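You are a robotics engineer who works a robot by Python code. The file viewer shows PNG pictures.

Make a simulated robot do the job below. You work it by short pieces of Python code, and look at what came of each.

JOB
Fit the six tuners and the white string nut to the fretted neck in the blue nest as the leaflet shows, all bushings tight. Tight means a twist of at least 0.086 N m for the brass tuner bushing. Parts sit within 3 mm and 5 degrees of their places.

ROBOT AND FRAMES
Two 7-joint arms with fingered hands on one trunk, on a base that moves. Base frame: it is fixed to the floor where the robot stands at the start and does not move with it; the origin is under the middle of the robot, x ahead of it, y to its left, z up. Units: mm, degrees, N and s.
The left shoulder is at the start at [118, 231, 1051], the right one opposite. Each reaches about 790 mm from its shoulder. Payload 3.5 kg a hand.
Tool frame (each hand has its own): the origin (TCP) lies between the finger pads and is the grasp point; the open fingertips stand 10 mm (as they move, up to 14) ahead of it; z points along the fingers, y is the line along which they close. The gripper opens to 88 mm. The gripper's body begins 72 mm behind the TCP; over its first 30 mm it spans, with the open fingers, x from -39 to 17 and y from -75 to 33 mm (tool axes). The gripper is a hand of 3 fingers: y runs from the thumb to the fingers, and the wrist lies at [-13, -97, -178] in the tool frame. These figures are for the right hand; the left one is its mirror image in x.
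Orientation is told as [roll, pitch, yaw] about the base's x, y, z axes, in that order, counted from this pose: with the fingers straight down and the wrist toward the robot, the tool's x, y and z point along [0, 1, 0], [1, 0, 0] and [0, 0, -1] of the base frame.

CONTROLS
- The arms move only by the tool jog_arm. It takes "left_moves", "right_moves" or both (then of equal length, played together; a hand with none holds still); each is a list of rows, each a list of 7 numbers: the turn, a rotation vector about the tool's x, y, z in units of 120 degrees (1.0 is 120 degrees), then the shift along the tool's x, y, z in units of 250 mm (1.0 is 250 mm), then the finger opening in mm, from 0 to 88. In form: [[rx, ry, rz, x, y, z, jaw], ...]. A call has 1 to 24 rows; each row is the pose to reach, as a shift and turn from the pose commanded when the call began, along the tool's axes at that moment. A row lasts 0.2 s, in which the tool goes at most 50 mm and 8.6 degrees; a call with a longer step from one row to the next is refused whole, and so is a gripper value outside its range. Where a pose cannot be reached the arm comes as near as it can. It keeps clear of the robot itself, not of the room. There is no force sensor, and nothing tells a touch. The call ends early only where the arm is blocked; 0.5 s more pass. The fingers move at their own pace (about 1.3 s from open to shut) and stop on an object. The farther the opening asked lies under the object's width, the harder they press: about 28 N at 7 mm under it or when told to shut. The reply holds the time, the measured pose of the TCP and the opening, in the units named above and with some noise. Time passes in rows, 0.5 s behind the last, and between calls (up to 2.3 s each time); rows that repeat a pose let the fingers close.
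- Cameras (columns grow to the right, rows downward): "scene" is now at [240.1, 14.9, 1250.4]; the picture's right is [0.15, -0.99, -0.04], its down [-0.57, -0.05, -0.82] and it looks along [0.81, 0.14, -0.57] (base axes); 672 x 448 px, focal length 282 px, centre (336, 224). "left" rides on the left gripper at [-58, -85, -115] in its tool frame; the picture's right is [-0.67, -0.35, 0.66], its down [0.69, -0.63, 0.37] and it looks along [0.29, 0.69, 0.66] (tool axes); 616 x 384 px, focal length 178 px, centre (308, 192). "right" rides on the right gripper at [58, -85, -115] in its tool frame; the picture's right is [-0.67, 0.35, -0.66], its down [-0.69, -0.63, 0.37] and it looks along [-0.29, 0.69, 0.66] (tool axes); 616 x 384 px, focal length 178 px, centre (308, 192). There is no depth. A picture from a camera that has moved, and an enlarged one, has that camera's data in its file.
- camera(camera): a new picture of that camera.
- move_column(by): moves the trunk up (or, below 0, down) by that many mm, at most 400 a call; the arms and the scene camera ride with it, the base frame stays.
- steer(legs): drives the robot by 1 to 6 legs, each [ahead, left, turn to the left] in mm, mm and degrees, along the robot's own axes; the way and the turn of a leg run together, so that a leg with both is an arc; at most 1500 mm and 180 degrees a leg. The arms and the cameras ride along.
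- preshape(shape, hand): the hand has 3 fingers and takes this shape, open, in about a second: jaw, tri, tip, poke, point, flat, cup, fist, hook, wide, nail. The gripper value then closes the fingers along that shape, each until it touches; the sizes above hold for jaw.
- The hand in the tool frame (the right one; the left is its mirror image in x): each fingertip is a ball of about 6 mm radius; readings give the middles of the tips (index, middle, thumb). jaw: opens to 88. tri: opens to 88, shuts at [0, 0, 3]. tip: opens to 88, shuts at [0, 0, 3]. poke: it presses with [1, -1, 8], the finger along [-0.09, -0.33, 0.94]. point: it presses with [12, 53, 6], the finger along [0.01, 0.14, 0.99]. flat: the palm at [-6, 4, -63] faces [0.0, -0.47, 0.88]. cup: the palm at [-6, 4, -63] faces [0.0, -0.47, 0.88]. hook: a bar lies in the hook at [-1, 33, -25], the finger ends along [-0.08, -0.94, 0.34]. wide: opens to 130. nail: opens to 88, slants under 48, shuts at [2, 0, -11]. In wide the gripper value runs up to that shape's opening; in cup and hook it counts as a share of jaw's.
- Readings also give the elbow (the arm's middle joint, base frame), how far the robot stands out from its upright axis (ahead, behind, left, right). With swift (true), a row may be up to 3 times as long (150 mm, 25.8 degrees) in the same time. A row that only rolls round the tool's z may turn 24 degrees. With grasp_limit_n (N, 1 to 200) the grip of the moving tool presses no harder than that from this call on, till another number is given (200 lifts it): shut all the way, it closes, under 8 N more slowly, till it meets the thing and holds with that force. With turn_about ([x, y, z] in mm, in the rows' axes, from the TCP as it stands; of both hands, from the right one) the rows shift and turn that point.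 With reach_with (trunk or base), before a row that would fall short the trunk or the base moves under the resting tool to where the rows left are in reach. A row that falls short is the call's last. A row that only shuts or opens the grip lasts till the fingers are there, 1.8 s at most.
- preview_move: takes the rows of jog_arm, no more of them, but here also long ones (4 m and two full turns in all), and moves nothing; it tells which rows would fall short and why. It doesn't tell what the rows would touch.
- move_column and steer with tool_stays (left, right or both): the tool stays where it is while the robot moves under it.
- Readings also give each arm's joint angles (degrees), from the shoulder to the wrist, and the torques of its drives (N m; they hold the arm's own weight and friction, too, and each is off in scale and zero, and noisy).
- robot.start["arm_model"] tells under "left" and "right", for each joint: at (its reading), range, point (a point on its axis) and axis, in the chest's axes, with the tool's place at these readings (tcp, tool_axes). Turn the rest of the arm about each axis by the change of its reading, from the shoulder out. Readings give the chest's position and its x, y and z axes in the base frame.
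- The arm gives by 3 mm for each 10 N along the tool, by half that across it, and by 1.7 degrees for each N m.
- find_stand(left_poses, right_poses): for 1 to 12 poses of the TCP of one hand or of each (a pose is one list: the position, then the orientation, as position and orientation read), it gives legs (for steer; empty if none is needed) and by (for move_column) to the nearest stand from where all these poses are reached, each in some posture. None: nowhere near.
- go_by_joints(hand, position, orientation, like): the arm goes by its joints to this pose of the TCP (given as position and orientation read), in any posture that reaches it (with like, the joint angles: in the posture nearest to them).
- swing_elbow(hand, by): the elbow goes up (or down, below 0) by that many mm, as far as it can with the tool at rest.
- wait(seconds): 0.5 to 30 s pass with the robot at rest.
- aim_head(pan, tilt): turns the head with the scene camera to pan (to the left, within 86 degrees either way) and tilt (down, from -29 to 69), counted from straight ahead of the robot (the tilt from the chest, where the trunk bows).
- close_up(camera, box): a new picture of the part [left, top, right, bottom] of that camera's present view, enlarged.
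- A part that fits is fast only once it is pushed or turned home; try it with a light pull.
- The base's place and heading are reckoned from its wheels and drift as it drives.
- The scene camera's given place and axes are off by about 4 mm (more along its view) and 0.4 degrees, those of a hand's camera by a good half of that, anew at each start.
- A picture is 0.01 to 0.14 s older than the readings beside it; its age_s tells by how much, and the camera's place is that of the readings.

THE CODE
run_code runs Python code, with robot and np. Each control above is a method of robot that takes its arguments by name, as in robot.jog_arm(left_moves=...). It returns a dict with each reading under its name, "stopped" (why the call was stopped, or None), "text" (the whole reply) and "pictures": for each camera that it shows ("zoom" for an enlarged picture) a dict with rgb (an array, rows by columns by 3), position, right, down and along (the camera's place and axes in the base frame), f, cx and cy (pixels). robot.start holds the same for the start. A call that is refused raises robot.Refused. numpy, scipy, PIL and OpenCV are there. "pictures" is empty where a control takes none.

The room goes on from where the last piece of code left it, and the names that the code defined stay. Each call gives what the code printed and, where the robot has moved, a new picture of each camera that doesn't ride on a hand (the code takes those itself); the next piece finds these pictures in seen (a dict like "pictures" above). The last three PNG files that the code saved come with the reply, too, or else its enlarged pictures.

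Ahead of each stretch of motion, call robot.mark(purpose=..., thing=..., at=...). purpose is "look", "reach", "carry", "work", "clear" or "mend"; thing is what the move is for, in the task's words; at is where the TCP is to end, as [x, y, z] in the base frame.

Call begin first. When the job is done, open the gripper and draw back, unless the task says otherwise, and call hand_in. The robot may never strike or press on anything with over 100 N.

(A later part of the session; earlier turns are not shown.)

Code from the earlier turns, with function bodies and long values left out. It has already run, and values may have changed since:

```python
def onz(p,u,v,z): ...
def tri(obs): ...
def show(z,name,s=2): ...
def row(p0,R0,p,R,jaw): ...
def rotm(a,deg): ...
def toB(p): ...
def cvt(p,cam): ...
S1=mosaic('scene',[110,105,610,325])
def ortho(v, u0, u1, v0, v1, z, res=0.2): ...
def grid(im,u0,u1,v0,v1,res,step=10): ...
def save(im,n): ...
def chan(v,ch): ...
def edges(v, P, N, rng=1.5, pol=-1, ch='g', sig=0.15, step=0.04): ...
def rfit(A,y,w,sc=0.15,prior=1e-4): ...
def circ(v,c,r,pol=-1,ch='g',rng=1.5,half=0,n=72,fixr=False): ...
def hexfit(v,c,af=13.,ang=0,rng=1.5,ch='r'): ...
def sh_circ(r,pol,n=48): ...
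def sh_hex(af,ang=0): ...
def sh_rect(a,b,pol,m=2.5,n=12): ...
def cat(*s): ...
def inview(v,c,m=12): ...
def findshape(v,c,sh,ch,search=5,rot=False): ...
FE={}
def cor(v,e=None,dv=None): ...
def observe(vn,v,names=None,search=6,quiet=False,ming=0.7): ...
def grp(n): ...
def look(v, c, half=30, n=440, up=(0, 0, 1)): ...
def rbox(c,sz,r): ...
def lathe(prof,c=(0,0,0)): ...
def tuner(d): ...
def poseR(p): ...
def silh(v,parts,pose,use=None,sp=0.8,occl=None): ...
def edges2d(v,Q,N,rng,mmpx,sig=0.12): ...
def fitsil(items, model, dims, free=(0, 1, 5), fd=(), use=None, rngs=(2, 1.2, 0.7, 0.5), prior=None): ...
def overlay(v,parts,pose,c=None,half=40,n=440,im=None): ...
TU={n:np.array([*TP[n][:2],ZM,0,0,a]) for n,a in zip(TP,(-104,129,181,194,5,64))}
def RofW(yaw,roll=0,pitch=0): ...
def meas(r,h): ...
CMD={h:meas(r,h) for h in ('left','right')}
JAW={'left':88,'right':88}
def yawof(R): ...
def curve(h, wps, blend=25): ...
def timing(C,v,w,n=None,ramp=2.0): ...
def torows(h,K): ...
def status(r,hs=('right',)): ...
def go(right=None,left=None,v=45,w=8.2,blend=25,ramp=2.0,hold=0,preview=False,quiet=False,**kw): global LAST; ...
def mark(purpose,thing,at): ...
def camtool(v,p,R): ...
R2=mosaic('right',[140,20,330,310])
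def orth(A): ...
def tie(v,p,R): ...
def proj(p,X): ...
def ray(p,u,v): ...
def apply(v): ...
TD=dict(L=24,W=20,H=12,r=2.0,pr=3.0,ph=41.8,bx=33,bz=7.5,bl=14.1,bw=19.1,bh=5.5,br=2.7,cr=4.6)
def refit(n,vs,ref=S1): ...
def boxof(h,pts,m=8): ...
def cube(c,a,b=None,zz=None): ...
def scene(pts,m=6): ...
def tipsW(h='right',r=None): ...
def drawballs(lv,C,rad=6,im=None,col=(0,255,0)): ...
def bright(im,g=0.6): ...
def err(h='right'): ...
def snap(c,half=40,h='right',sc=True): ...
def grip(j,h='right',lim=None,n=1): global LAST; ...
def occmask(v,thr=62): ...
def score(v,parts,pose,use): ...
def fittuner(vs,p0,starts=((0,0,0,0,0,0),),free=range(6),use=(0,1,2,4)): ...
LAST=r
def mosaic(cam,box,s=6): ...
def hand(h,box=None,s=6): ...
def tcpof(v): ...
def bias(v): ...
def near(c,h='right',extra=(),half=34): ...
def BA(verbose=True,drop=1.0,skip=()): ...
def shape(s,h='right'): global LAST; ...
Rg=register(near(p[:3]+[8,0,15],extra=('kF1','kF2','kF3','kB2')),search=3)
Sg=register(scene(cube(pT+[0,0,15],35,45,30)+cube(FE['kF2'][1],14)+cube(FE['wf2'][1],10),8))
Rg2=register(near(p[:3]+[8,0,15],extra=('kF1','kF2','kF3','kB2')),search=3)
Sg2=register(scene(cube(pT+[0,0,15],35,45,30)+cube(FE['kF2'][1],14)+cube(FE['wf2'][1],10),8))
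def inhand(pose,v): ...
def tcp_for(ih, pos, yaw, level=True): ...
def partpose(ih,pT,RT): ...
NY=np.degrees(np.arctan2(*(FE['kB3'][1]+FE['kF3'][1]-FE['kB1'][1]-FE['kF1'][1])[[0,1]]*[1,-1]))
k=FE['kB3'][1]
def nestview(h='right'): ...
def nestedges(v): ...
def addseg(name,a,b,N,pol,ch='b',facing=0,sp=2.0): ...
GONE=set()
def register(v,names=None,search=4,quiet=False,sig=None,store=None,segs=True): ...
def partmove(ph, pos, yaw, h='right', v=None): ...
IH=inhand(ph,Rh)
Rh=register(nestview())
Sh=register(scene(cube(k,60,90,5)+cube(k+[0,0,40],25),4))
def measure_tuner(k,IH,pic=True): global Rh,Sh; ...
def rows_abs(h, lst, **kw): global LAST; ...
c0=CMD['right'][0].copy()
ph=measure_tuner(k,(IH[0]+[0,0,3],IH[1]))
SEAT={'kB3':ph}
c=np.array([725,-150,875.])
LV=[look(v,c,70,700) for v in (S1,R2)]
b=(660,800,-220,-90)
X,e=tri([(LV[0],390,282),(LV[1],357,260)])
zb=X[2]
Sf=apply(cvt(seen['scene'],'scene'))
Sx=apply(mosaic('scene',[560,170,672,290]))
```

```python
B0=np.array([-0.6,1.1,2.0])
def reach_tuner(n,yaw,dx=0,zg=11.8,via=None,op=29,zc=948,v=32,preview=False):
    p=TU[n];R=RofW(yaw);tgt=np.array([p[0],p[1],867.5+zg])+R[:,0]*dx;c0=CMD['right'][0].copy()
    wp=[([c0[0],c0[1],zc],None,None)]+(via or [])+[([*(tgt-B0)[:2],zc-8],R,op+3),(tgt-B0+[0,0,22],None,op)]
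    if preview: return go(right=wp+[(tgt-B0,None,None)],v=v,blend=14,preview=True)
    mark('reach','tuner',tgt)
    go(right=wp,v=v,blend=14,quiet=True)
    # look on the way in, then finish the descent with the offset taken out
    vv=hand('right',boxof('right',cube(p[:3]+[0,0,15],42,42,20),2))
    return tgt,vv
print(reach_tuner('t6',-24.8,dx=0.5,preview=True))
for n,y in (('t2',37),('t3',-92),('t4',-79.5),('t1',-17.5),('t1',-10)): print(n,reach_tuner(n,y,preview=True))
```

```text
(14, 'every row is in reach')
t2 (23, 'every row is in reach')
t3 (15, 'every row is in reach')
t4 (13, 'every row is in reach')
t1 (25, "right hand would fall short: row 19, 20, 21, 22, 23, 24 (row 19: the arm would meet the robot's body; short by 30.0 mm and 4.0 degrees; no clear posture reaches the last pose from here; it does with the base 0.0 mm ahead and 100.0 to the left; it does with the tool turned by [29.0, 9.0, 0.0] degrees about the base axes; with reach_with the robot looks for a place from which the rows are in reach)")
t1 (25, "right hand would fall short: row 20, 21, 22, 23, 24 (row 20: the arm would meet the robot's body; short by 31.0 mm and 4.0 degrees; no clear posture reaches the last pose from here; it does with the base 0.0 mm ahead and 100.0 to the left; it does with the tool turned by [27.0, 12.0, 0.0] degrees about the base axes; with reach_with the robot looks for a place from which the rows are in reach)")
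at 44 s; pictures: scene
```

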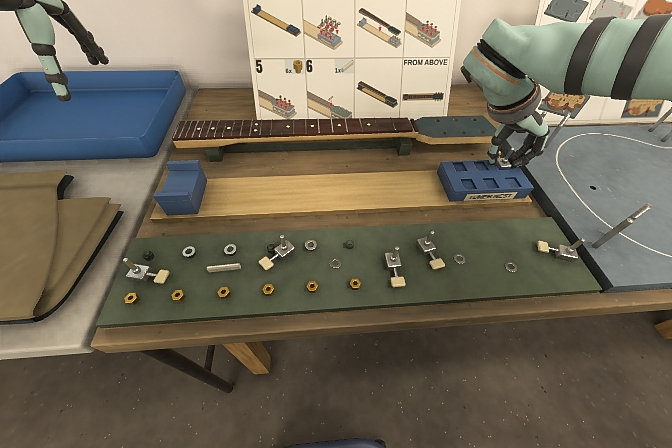

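```python
SLOW=dict(v0=8,v1=5,k=0.55)
def timing(C,v,w,n=None,ramp=2.0):
    d=np.diff(C,axis=0);dl=np.linalg.norm(d[:,:3],axis=1);cl=np.cumsum(dl)-dl/2;L=dl.sum()
    vv=np.minimum(v,np.minimum(SLOW['v0']+0.9*cl,SLOW['v1']+SLOW['k']*(L-cl)))
    c=np.sqrt((dl/vv)**4+(np.linalg.norm(d[:,3:6],axis=1)/w)**4)**0.5+1e-7*(1+np.abs(d[:,6]))
    s=np.r_[0,np.cumsum(c)];T=s[-1]
    sp_=lambda n:np.minimum(1,np.minimum(np.arange(1,n+1),np.arange(n,0,-1))/(ramp+0.5))
    if n is None:
        n=max(1,int(np.ceil(T-1e-3)))
        while n>1 and sp_(n).sum()<T-1e-3: n+=1
    sp=sp_(n);t=np.cumsum(sp)/sp.sum()*T
    return np.c_[[np.interp(t,s,C[:,k]) for k in range(7)]].T
def reach_tuner(n,R,dx=0,zg=11.8,via=None,op=29,zc=948,v=45,preview=False):
    p=TU[n];R=RofW(R) if np.isscalar(R) else R;xk=rotm([0,0,1],p[5])[:,0];tgt=np.array([p[0],p[1],867.5+zg])+xk*dx;c0=CMD['right'][0].copy()
    wp=[([c0[0],c0[1],zc],None,None)]+(via or [])+[([*(tgt-B0)[:2],zc-8],R,op+3),(tgt-B0,None,op)]
    if preview: return go(right=wp,v=v,blend=16,ramp=0.5,preview=True)
    mark('reach','tuner',tgt)
    go(right=wp,v=v,blend=16,ramp=0.5)
    return tgt
def check_tuner(n,z0=867.5,pic=True):
    global Rg,Sg
    p=TU[n]
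    Rg=hand('right',boxof('right',cube(p[:3]+[0,0,15],42,42,20),2))
    # the tuner's known pose fixes the hand's place
    ps,_,e=fitsil([(p,[Rg])],tuner,TD,free=(0,1,2),use=(0,1,2,4),rngs=(3,2,1.2,0.7,0.5),prior=lambda x:(x-p[:3])*0.25)
    Rg['dv']=np.r_[p[:3]-ps[0][:3],0,0,0];apply(Rg);pT,RT=tcpof(Rg)
    print('dv',Rg['dv'][:3].round(2),'score %.2f'%score(Rg,tuner(TD),p,(0,2)),'body in tool',((p[:3]-pT)@RT).round(2),'height',round(pT[2]-z0,2),'bias',np.round(bias(Rg),2).tolist())
    if pic: save(bright(overlay(Rg,tuner(TD),p,half=42,n=600)),'o1.png')
tgt=reach_tuner('t6',-24.8,dx=0.5)
check_tuner('t6')
```

```text
right t 47.6 p [ 719.84 -125.75  878.4 ] yaw -25.0 err [-1.2 -0.6  1.1] [ 0.17  0.14 -0.15] open 29.1 
dv [ 0.97  0.5  -0.02] score 0.83 body in tool [ 0.36 -0.31 10.59] height 10.33 bias [[-0.63, 0.15, 0.53], [0.17, 0.14, -0.15]]
at 48 s; pictures: scene, o1.png
```

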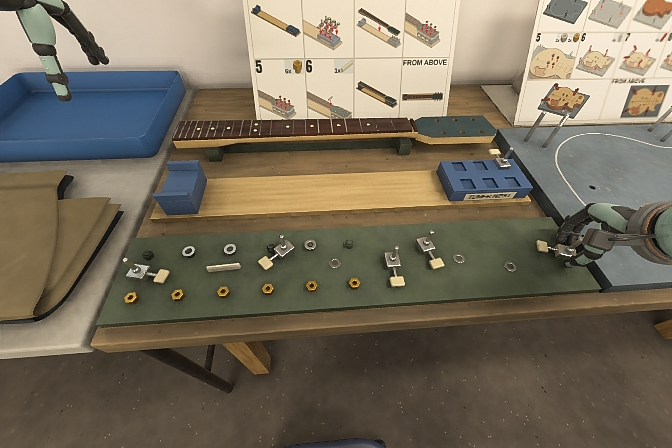

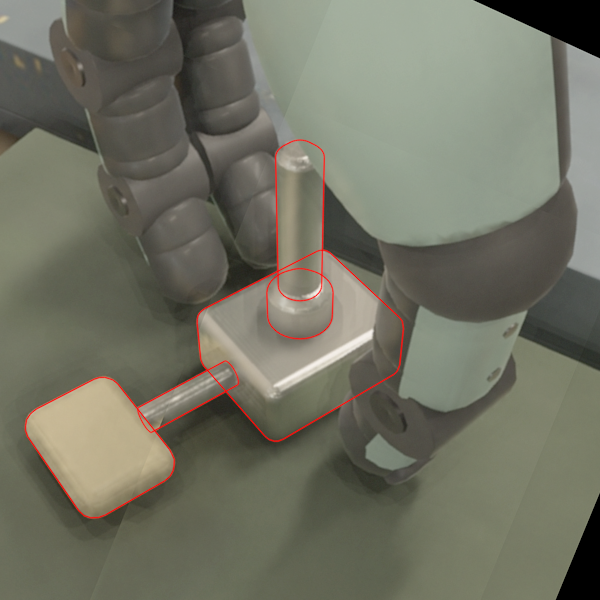

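```python
def take_tuner(n,dz=0,lim=8,dxy=(0,0)):
    global IH,Rg2
    c0=CMD['right'][0]+[dxy[0],dxy[1],dz]
    r=rows_abs('right',([(c0,None,JAW['right'])] if abs(dz)+np.abs(dxy).sum()>0.3 else [])+[(c0,None,0)],grasp_limit_n=lim)
    p=TU[n];Rg2=hand('right',boxof('right',cube(p[:3]+[0,0,15],42,42,20),2))
    # keep the camera's height from the picture before, plus the commanded rise
    Rg2['dv']=np.r_[Rg['position']+[dxy[0],dxy[1],dz]-Rg2['position'],0,0,0];apply(Rg2)
    ps,_,e=fitsil([(p,[Rg2])],tuner,TD,free=range(6),use=(0,1,2,4),rngs=(3,2,1.2,0.7,0.5),prior=lambda x:(x[2:5]-p[2:5])*[0.5,0.1,0.1])
    IH=inhand(ps[0],Rg2);print('moved',(ps[0]-p).round(2),'score %.2f'%score(Rg2,tuner(TD),ps[0],(0,2)),'in hand',IH[0].round(2))
    save(bright(overlay(Rg2,tuner(TD),ps[0],half=42,n=600)),'o0.png')
    return r['right_opening']
BN=np.array([-0.3,1.1,2.2])
def carry_tuner(kn,heading,via,hov=4.5,level=False,zlift=45):
    global k,ph,HD
    k=FE[kn][1];HD=heading+NY;pt,Rt=tcp_for(IH,k+[0,0,hov],HD,level=level);c0=CMD['right'][0].copy()
    mark('carry','tuner',pt-[0,0,hov+2.5])
    go(right=[(c0+[0,0,zlift],None,None)]+via+[(pt-BN+[0,1.5,20],Rt,None),(pt-BN,None,None)],v=45,blend=18,ramp=0.5)
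    ph=measure_tuner(k,IH)
op=take_tuner('t6',dz=1.3)
assert 13<op<20
carry_tuner('kB2',0,[([775,-85,930],-40,None)])
```

```text
right t 48.8 p [ 720.31 -125.55  880.3 ] yaw -25.1 err [-0.73 -0.41  1.7 ] [ 0.17  0.14 -0.25] open 17.3 
moved [-0.58  0.13 -0.09  0.52  0.16 -1.46] score 0.72 in hand [ 0.39 -0.79 11.99]
right t 51.9 p [898.75 -58.87 905.1 ] yaw -91.7 err [-0.76  0.46  0.66] [ 0.1   0.1  -0.12] open 14.9 
reg right 0 133 / 140 dv [0.41 0.71 0.54 0.04 0.04 0.04] med 0.000 0.031 sd [0.14 0.15 0.2 ]
bias [[-0.41, 1.37, 1.36], [0.14, 0.14, -0.08]]
reg scene 2 199 / 224 dv [ 0.03  0.12 -0.01 -0.01 -0.    0.  ] med 0.023 0.045 sd [0.19 0.22 0.31]
tuner [898.55 -57.62 893.18   0.37   0.89  -0.14] score 0.58 0.091
vs pred [-0.93 -0.47 -0.64 -0.1   0.49 -0.22] vs pocket [-1.07 -0.17  3.02]
at 52 s; pictures: scene, o0.png, o1.png
```

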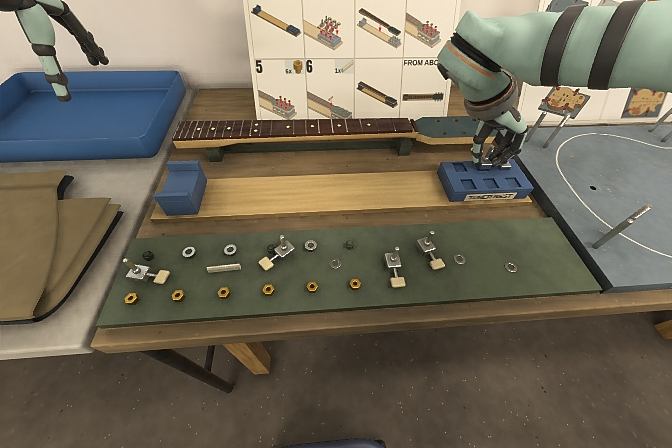

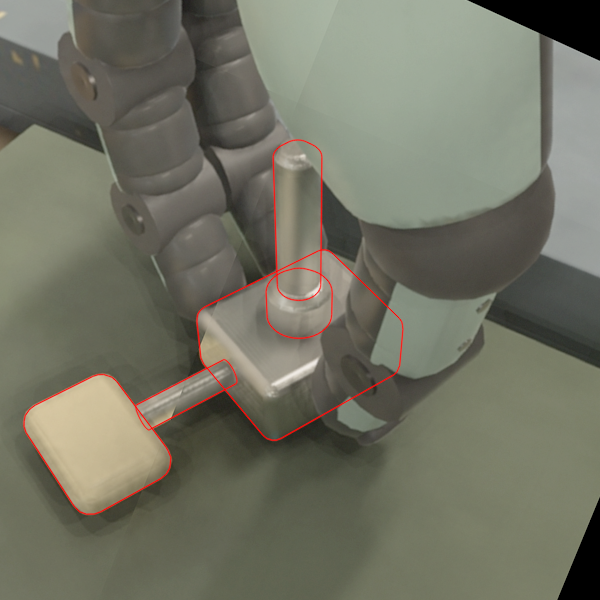

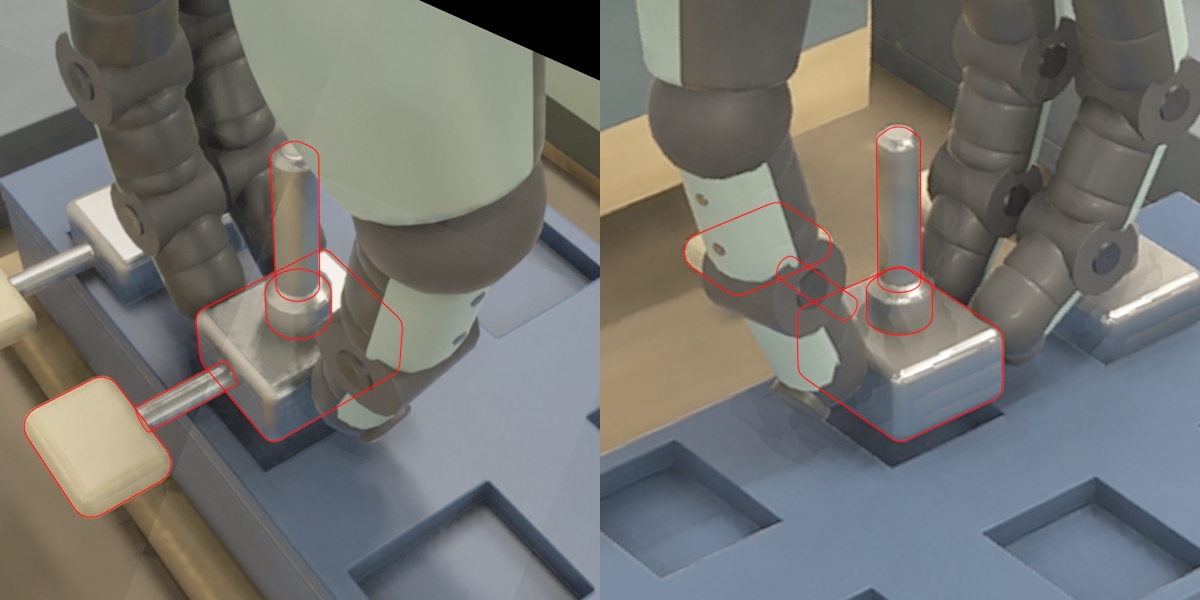

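```python
def insert_tuner(depth=3.6,extra=0.8,off=(0,0)):
    global IH,ph
    IH=inhand(ph,Rh);h0=ph[2]-k[2]
    pa,Ra=partmove(ph,k+[off[0],off[1],min(h0,2.2)],HD,v=Rh)
    go(right=[(pa,Ra,None),(pa-[0,0,min(h0,2.2)+depth+extra],None,None)],v=2.0,w=1.5,blend=0.5,ramp=0.5)
    ph=measure_tuner(k,IH)
insert_tuner()
```

```text
right t 53.1 p [899.23 -57.66 898.9 ] yaw -91.2 err [-1.15  1.42  1.87] [-0.15  0.01  0.08] open 14.9 
reg right 0 140 / 156 dv [-0.22 -0.02  1.6   0.03  0.09  0.05] med 0.000 0.041 sd [0.13 0.15 0.2 ]
bias [[-0.74, 1.14, 3.93], [-0.12, 0.1, 0.12]]
reg scene 2 197 / 221 dv [ 0.    0.03  0.01 -0.02  0.   -0.  ] med 0.028 0.047 sd [0.19 0.22 0.31]
tuner [898.18 -57.67 888.74   0.21   6.41   0.21] score 0.51 0.099
vs pred [-1.11  0.08  0.41  0.47  6.45 -0.16] vs pocket [-1.43 -0.22 -1.42]
at 53 s; pictures: scene, o1.png
```

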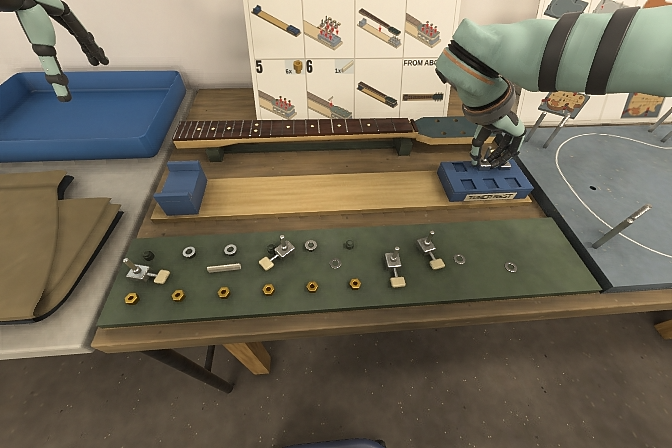

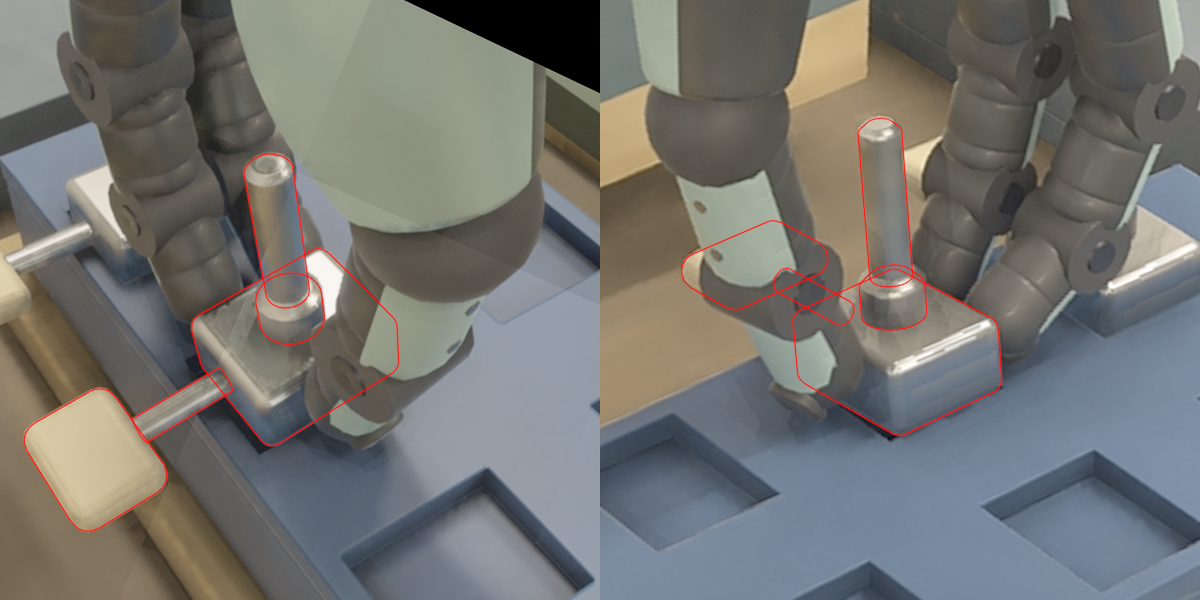

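```python
IH=inhand(ph,Rh);c0=CMD['right'][0].copy()
go(right=[(c0+[0.6,0.1,0.8],None,None),(c0+[1.7,0.15,0.8],None,None),(c0+[1.7,0.15,-0.6],None,None)],v=1.0,w=1,blend=0.2,ramp=0.5)
ph=measure_tuner(k,IH)
```

```text
right t 54.2 p [900.03 -58.12 900.2 ] yaw -91.2 err [-2.05  0.81  3.77] [-0.15  0.01  0.08] open 15.0 
reg right 0 135 / 144 dv [0.22 0.3  0.2  0.03 0.06 0.03] med 0.000 0.031 sd [0.13 0.16 0.21]
bias [[-0.57, 1.48, 3.25], [-0.12, 0.06, 0.11]]
reg scene 2 196 / 219 dv [ 0.08  0.12 -0.01 -0.02 -0.    0.  ] med 0.021 0.043 sd [0.18 0.22 0.3 ]
tuner [898.94 -57.55 887.11  -0.37  10.52  -0.46] score 0.43 0.105
vs pred [-1.12 -0.39 -0.34 -0.58  4.15 -0.66] vs pocket [-0.68 -0.1  -3.04]
at 54 s; pictures: scene, o1.png
```

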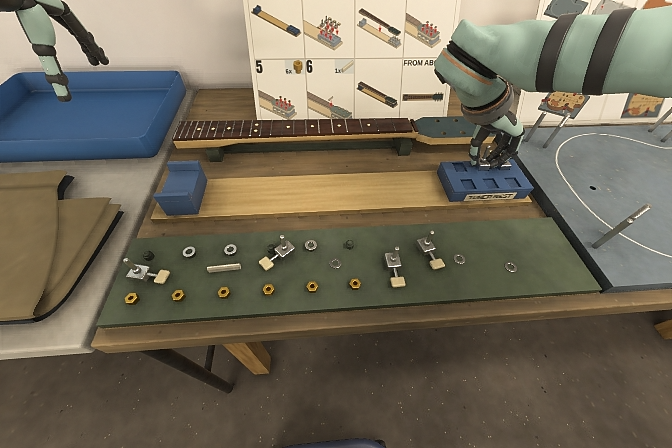

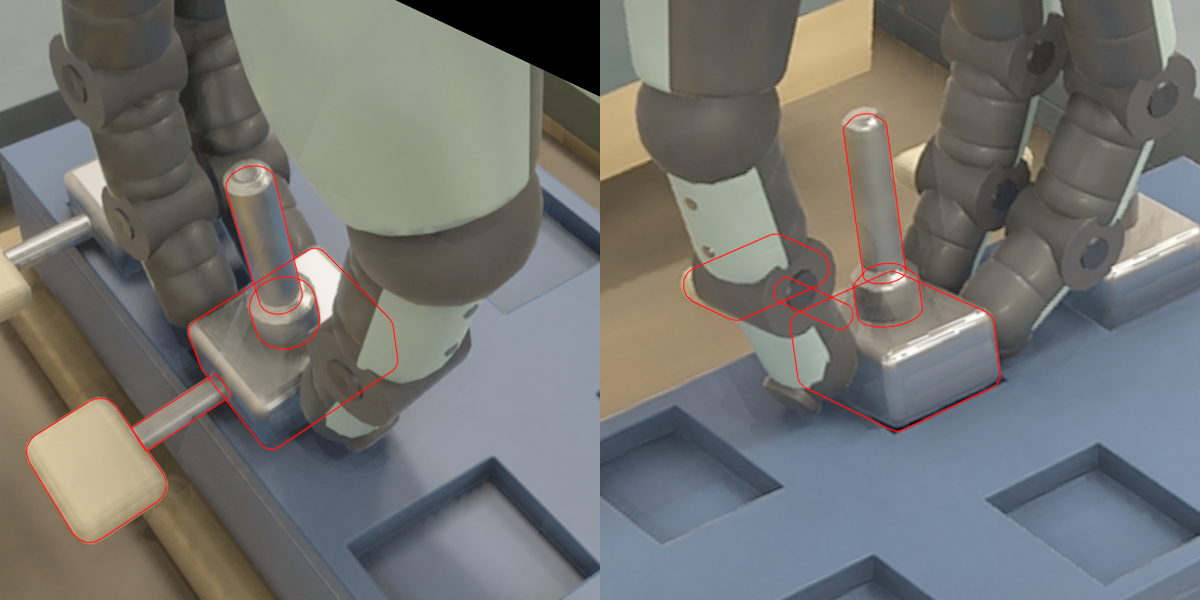

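```python
ph=fittuner([Rh,Sh],ph,starts=([0]*6,[0,0,0.7,0,0,0],[-0.5,0,0.8,0,0,0]),use=(1,2,3,4));IH=inhand(ph,Rh)
mark('mend','tuner',k+[0,0,9])
pa,Ra=partmove(ph,k+[0,0,1.0],HD,v=Rh)
go(right=[(pa,Ra,None)],v=2,w=3,ramp=0.5,grasp_limit_n=14)
ph=measure_tuner(k,IH)
```

```text
tuner [899.09 -57.41 888.12   0.12  10.72   0.64] score 0.40 0.08
right t 55.4 p [899.19 -57.97 901.  ] yaw -92.1 err [-1.22  0.99  1.29] [ 0.19 -0.09 -0.21] open 16.0 
reg right 0 123 / 139 dv [0.15 0.29 0.78 0.05 0.05 0.11] med 0.000 0.046 sd [0.17 0.18 0.19]
bias [[-0.83, 1.32, 2.71], [0.24, -0.04, -0.1]]
reg scene 2 194 / 215 dv [ 0.05  0.1  -0.03 -0.01 -0.   -0.  ] med 0.019 0.040 sd [0.18 0.22 0.31]
tuner [900.03 -57.41 890.06   0.14  -3.47  -1.83] score 0.60 0.096
vs pred [ 0.66  0.13 -0.55 -0.24 -3.36 -1.8 ] vs pocket [ 0.42  0.04 -0.09]
at 55 s; pictures: scene, o1.png
```

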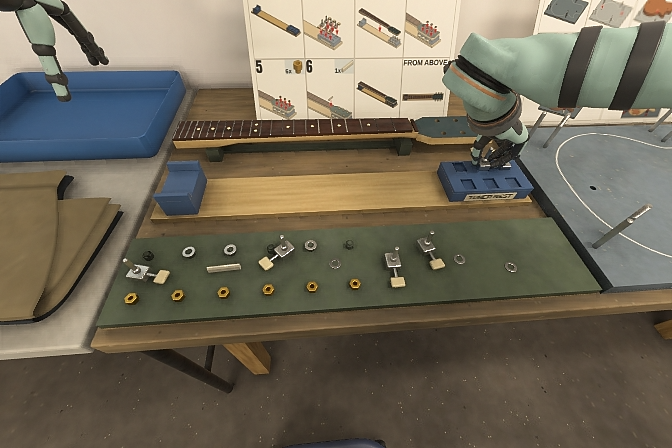

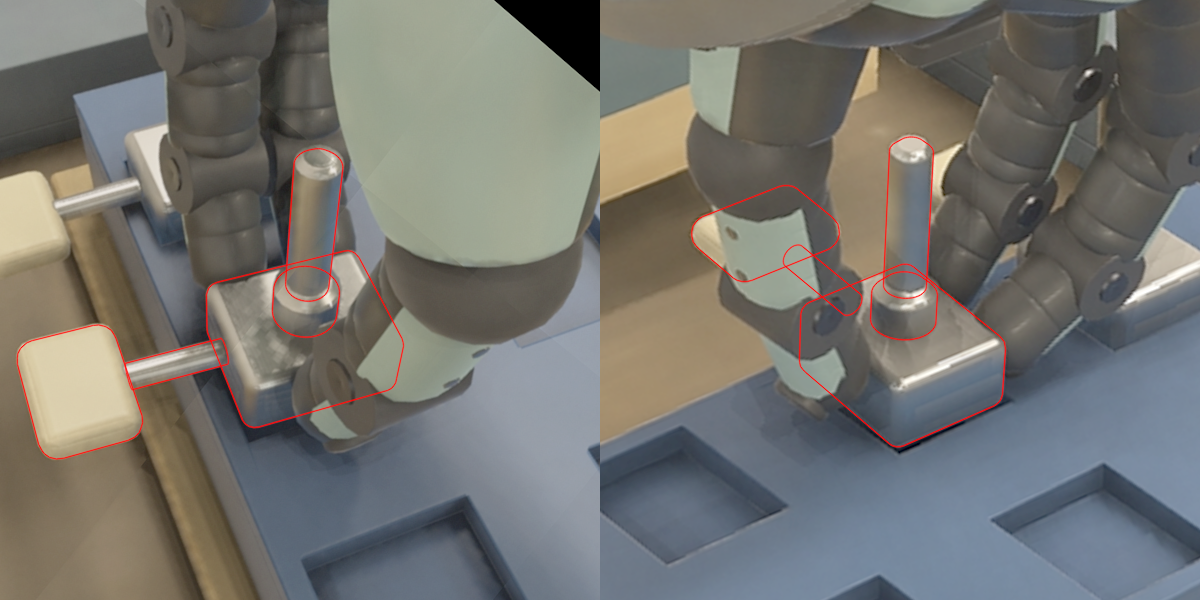

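```python
mark('carry','tuner',k+[0,0,9])
IH=inhand(ph,Rh)
pa,Ra=partmove(ph,k+[0.15,0,0.0],HD,v=Rh)
go(right=[(pa,Ra,None),(pa-[0,0,3.0],None,None)],v=1.5,w=2,blend=0.1,ramp=0.5)
ph=measure_tuner(k,IH)
```

```text
right t 56.8 p [898.13 -58.28 898.7 ] yaw -90.1 err [-2.78  0.71  1.89] [ 0.04  0.05 -0.21] open 15.8 
reg right 0 130 / 140 dv [0.78 0.13 1.61 0.03 0.03 0.09] med 0.000 0.042 sd [0.16 0.17 0.19]
bias [[-0.53, 0.65, 3.36], [0.07, 0.09, -0.12]]
reg scene 2 191 / 222 dv [-0.01  0.07 -0.   -0.02 -0.    0.  ] med 0.022 0.044 sd [0.18 0.22 0.31]
tuner [900.14 -57.77 887.97   0.31  -0.34   0.04] score 0.55 0.099
vs pred [ 0.1   0.38  0.16  0.48 -0.46 -0.11] vs pocket [ 0.52 -0.32 -2.18]
at 57 s; pictures: scene, o1.png
```

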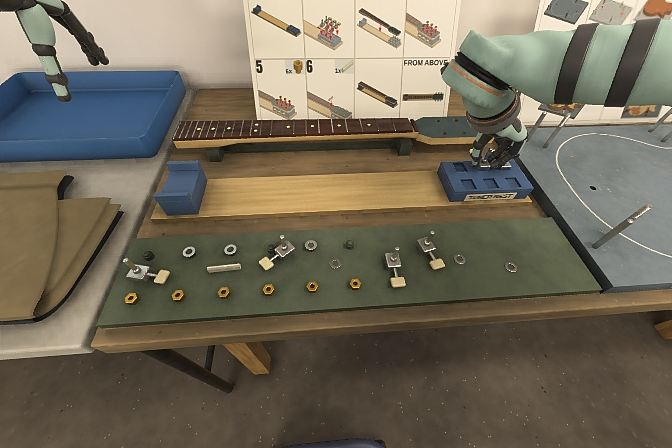

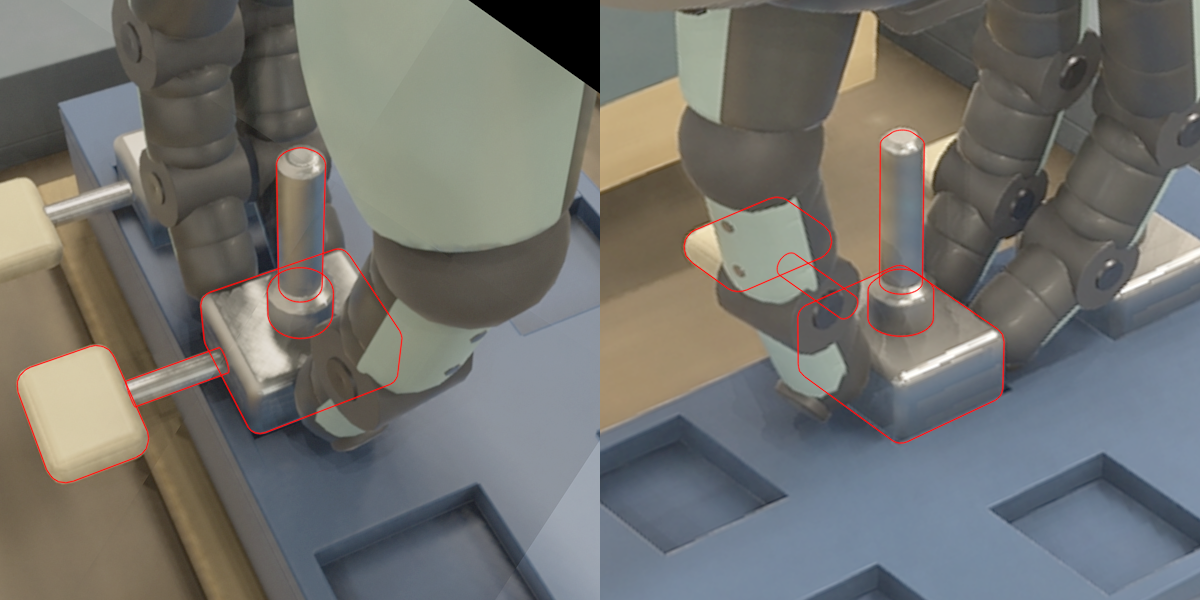

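```python
def release_tuner(kn,up=0.8,op=24):
    global ph
    c0=CMD['right'][0].copy()
    mark('clear','tuner',c0+[0,0,50])
    rows_abs('right',[(c0+[0,0,up],None,0),(c0+[0,0,up],None,op)])
    Rh=register(nestview());Sh=register(scene(cube(k,60,90,5)+cube(k+[0,0,40],25),4))
    ph=fittuner([Rh,Sh],np.r_[k+[0.3,-0.2,-4.4],0,0,HD],use=(1,2,3,4));print('vs pocket',(ph[:3]-k).round(2))
    save(np.hstack([bright(overlay(v,tuner(TD),ph,half=60,n=600)) for v in (Rh,Sh)]),'o1.png')
    GONE.add(kn);SEAT[kn]=ph
    return ph[2]-k[2]<-3.8 and np.abs(ph[3:5]).max()<1.5
print(release_tuner('kB2'))
```

```text
right t 58.1 p [898.37 -59.56 900.3 ] yaw -90.1 err [-2.53 -0.57  2.69] [ 0.04  0.05 -0.21] open 22.1 
reg right 0 129 / 146 dv [0.33 0.62 0.44 0.05 0.03 0.04] med 0.000 0.046 sd [0.16 0.17 0.19]
reg scene 2 194 / 220 dv [ 0.    0.11 -0.07 -0.02 -0.01  0.  ] med 0.023 0.042 sd [0.18 0.22 0.31]
tuner [899.63 -57.91 885.8   -0.13  -0.2    0.81] score 0.41 0.093
vs pocket [ 0.02 -0.46 -4.35]
True
at 58 s; pictures: scene, o1.png
```

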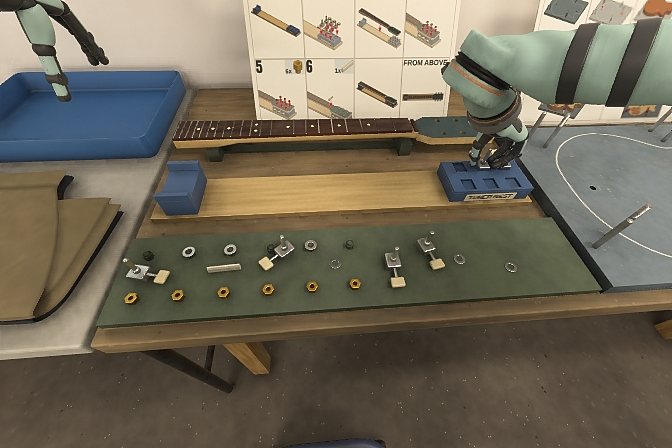

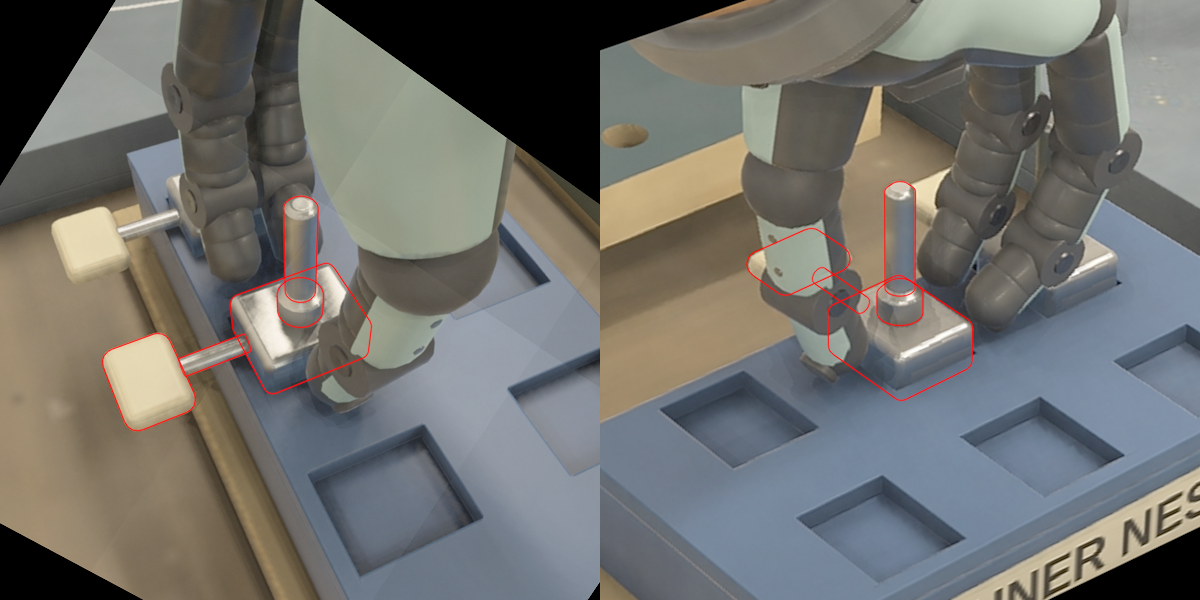

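```python
B0=np.array([-0.6,0.7,1.0])
print(reach_tuner('t4',-78.2,dx=0.5,preview=True))
tgt=reach_tuner('t4',-78.2,dx=0.5)
check_tuner('t4')
```

```text
(11, 'every row is in reach')
right t 60.6 p [745.27  81.55 879.1 ] yaw -78.5 err [-1.19 -1.41  0.8 ] [-0.04  0.2  -0.25] open 28.7 
dv [-0.07  0.77  1.15] score 0.27 body in tool [ 0.94 -1.51 13.44] height 13.5 bias [[-0.68, -0.84, 2.7], [-0.04, 0.2, -0.25]]
at 61 s; pictures: scene, o1.png
```

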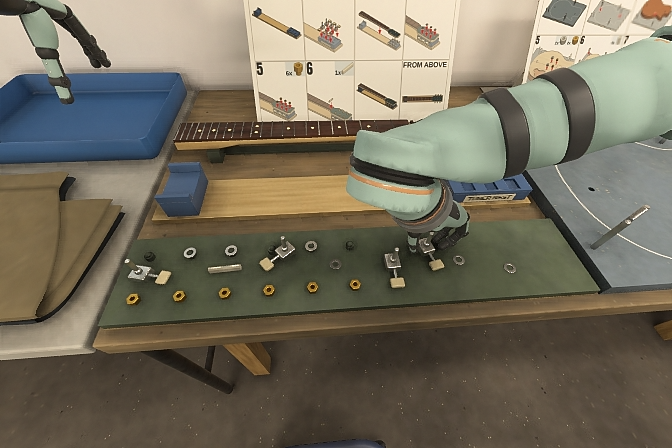

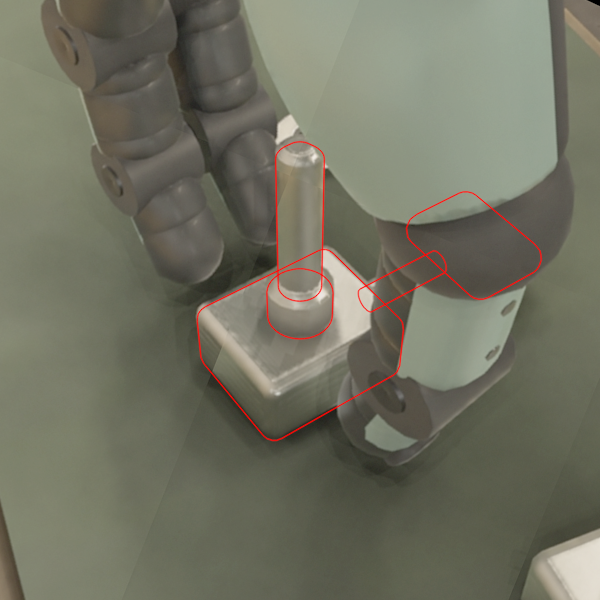

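```python
Rg=register(hand('right',[110,40,400,384]));show(Rg,'R.png',0.5)
for n in ('t4','t3'):
    ps,_,e=fitsil([(TU[n],[Rg])],tuner,TD,free=(0,1),use=(0,1,2,4));print(n,(ps[0]-TU[n]).round(2))
pT,RT=tcpof(Rg);print('body in tool',((TU['t4'][:3]-pT)@RT).round(2),np.round(bias(Rg),2).tolist())
```

```text
reg right 0 190 / 196 dv [-0.33  0.44 -0.03 -0.03 -0.    0.03] med 0.000 0.017 sd [0.18 0.16 0.24]
t4 [-0.13 -0.17  0.    0.    0.    0.  ]
t3 [-0.24 -0.13  0.    0.    0.    0.  ]
body in tool [ 1.21 -1.88 12.31] [[-0.88, -1.26, 1.57], [-0.07, 0.19, -0.22]]
at 61 s; pictures: R.png
```

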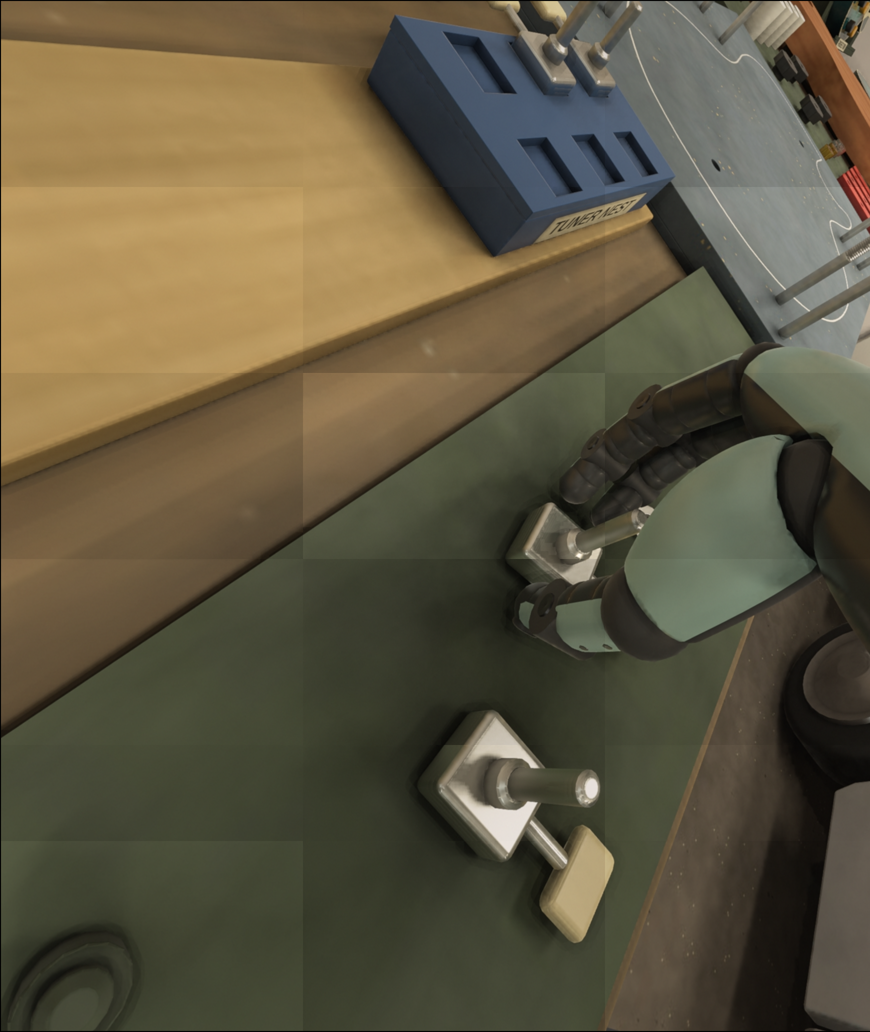

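```python
def take_tuner(n,dz=0,lim=14,dxy=(0,0),box=(110,40,400,330)):
    global IH,Rg2,Sg2
    c0=CMD['right'][0]+[dxy[0],dxy[1],dz]
    r=rows_abs('right',([(c0,None,JAW['right'])] if abs(dz)+np.abs(dxy).sum()>0.3 else [])+[(c0,None,0)],grasp_limit_n=lim)
    p=TU[n];Rg2=register(hand('right',list(box)))
    Sg2=register(scene(cube(p[:3]+[0,0,15],45,45,25)+cube(FE['b6'][1],10)+cube(FE['wf1'][1],10),4),segs=False)
    ps,_,e=fitsil([(p,[Rg2,Sg2])],tuner,TD,free=range(6),use=(0,1,2,4),rngs=(3,2,1.2,0.7,0.5),prior=lambda x:(x[2:5]-p[2:5])*[0.5,0.1,0.1])
    IH=inhand(ps[0],Rg2);print('moved',(ps[0]-p).round(2),'in hand',IH[0].round(2))
    save(np.hstack([bright(overlay(v,tuner(TD),ps[0],half=42,n=500)) for v in (Rg2,Sg2)]),'o0.png')
    return r['right_opening']
op=take_tuner('t4',dz=-0.6,dxy=(0.5,1.0))
assert 13<op<20
BN=np.array([-0.8,1.2,1.4])
carry_tuner('kF3',180,[([800,-45,935],None,None)],hov=3.5,zlift=50)
```

```text
right t 61.9 p [745.62  82.94 880.1 ] yaw -78.3 err [-1.34 -1.02  2.4 ] [-0.02  0.1  -0.15] open 17.1 
reg right 0 190 / 197 dv [-0.17  0.42 -0.23 -0.01  0.03 -0.02] med 0.000 0.018 sd [0.18 0.16 0.24]
reg scene 3 0 / 0 dv [-0.09 -0.02  0.07  0.    0.01  0.  ] med 0.004 0.000 sd [0.29 0.27 0.25]
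moved [-0.12 -0.1   0.26 -1.63 -0.04 -0.82] in hand [ 0.61 -0.49 11.38]
right t 64.9 p [854.31 -97.43 904.9 ] yaw -90.8 err [-1.59  1.7   1.26] [-0.   -0.1  -0.06] open 16.1 
reg right 0 119 / 148 dv [-0.3  -0.01 -0.19 -0.03  0.01  0.02] med 0.000 0.060 sd [0.17 0.14 0.14]
bias [[-1.18, 0.85, 1.28], [-0.03, -0.09, -0.04]]
reg scene 0 140 / 171 dv [ 0.51 -0.13 -0.08 -0.02  0.04  0.  ] med 0.000 0.042 sd [0.32 0.3  0.38]
tuner [ 854.66  -97.96  893.51   -1.29    0.86 -179.47] score 0.56 0.08
vs pred [-0.69 -0.15 -0.03  0.3   0.69  0.41] vs pocket [-1.05 -0.51  3.35]
at 65 s; pictures: scene, o0.png, o1.png
```

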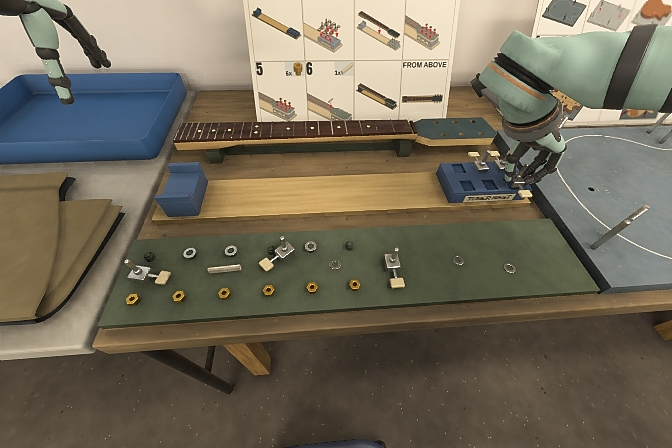

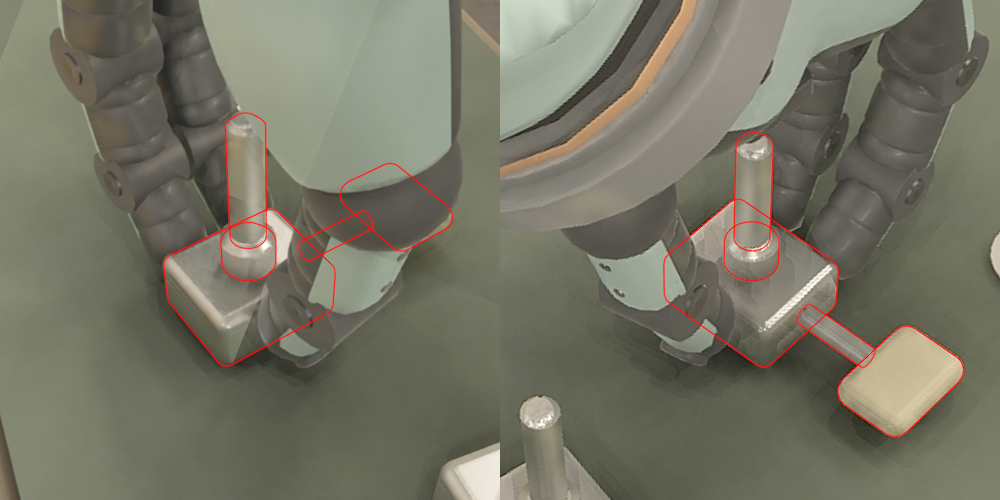

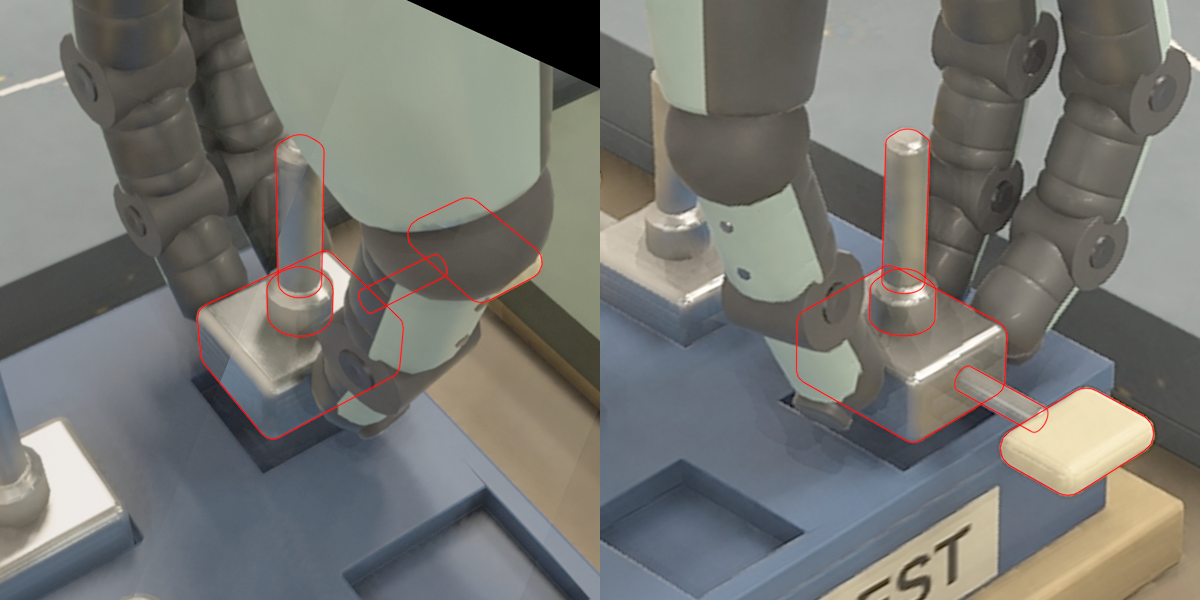

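```python
def step_tuner(z,off=(0.3,-0.15),zb=0.0):
    global IH,ph
    IH=inhand(ph,Rh);h0=ph[2]-k[2];zz=max(z,min(h0,2.2))
    pa,Ra=partmove(ph,k+[off[0],off[1],zz],HD,v=Rh)
    go(right=[(pa,Ra,None)]+([(pa-[0,0,zz-z+zb],None,None)] if zz-z+zb>0.05 else []),v=2.0,w=1.5,blend=0.3,ramp=0.5)
    ph=measure_tuner(k,IH)
step_tuner(0.6,off=(0.4,-0.15),zb=0.5)
```

```text
right t 65.8 p [855.59 -97.18 902.  ] yaw -91.1 err [-1.93  1.33  1.61] [ 0.01 -0.04  0.01] open 16.1 
reg right 0 112 / 155 dv [-0.85 -0.19 -0.07  0.    0.06  0.01] med 0.000 0.086 sd [0.16 0.13 0.15]
bias [[-1.41, 0.75, 1.83], [0.01, 0.02, 0.03]]
reg scene 0 136 / 163 dv [ 0.51 -0.15 -0.11 -0.03  0.05  0.02] med 0.000 0.038 sd [0.32 0.3  0.38]
tuner [ 855.86  -97.63  890.91   -0.09   -0.11 -179.59] score 0.57 0.082
vs pred [-0.    0.06  0.1  -0.04 -0.    0.18] vs pocket [ 0.15 -0.18  0.75]
at 66 s; pictures: scene, o1.png
```

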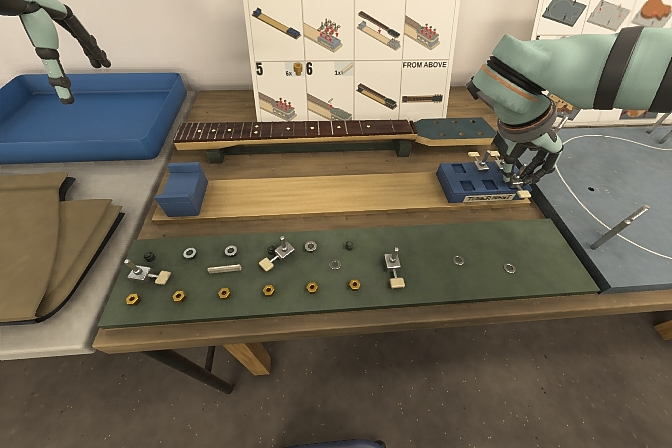

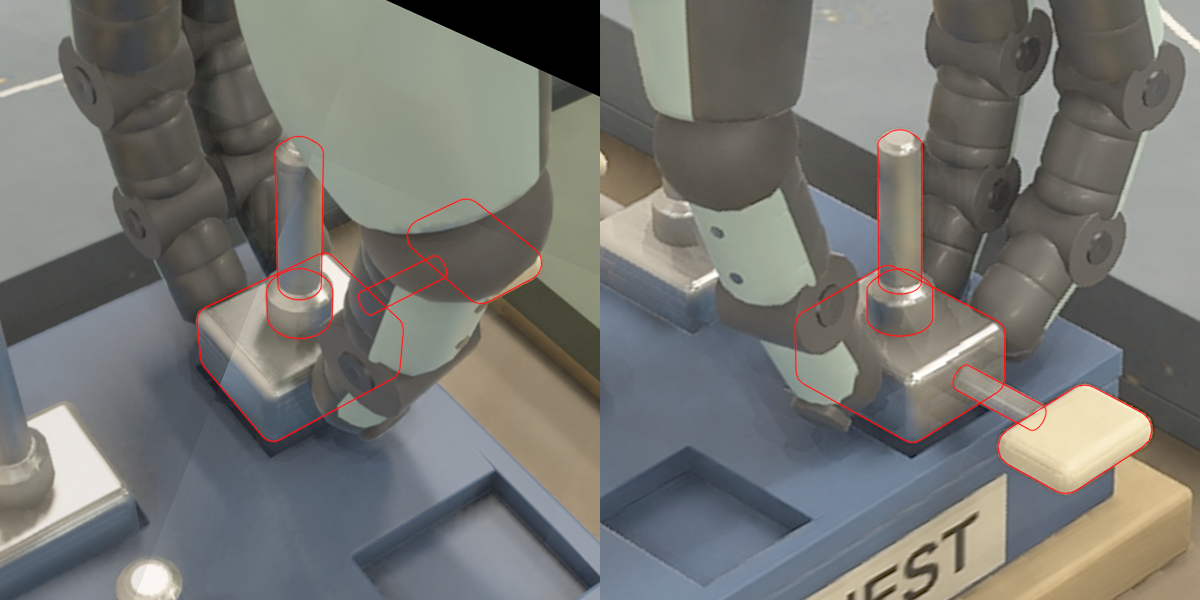

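```python
step_tuner(-2.8,off=(0.3,-0.18),zb=0.3)
if ph[2]-k[2]<-1.6 and np.abs(ph[3:5]).max()<1.6: print(release_tuner('kF3'))
```

```text
right t 66.6 p [855.41 -97.83 897.6 ] yaw -91.1 err [-2.25  0.67  1.06] [0.1  0.07 0.26] open 16.1 
camera place differs from reading [3.1 0.6 0.6]
reg right 0 116 / 155 dv [-1.83 -0.16  1.21  0.04  0.06  0.02] med 0.000 0.077 sd [0.15 0.13 0.15]
bias [[-1.09, 1.15, 2.86], [0.14, 0.13, 0.28]]
reg scene 0 139 / 172 dv [ 0.53 -0.14 -0.14 -0.02  0.04  0.01] med 0.000 0.043 sd [0.32 0.29 0.38]
tuner [ 856.2   -97.31  887.99   -0.13   -0.2  -179.67] score 0.48 0.085
vs pred [-0.11 -0.1  -0.09 -0.   -0.09 -0.08] vs pocket [ 0.49  0.14 -2.16]
right t 68.0 p [855.51 -97.81 897.6 ] yaw -91.1 err [-2.15  0.69  0.26] [0.1  0.07 0.26] open 23.4 
camera place differs from reading [3.1 0.6 0.6]
reg right 0 114 / 152 dv [-1.84 -0.21  1.26  0.06  0.08  0.01] med 0.000 0.075 sd [0.15 0.13 0.15]
reg scene 0 142 / 168 dv [ 0.52 -0.16 -0.15 -0.03  0.04  0.01] med 0.000 0.041 sd [0.31 0.29 0.38]
tuner [856.2  -97.76 885.83  -0.07  -0.05 179.74] score 0.42 0.082
vs pocket [ 0.48 -0.31 -4.33]
True
at 68 s; pictures: scene, o1.png
```

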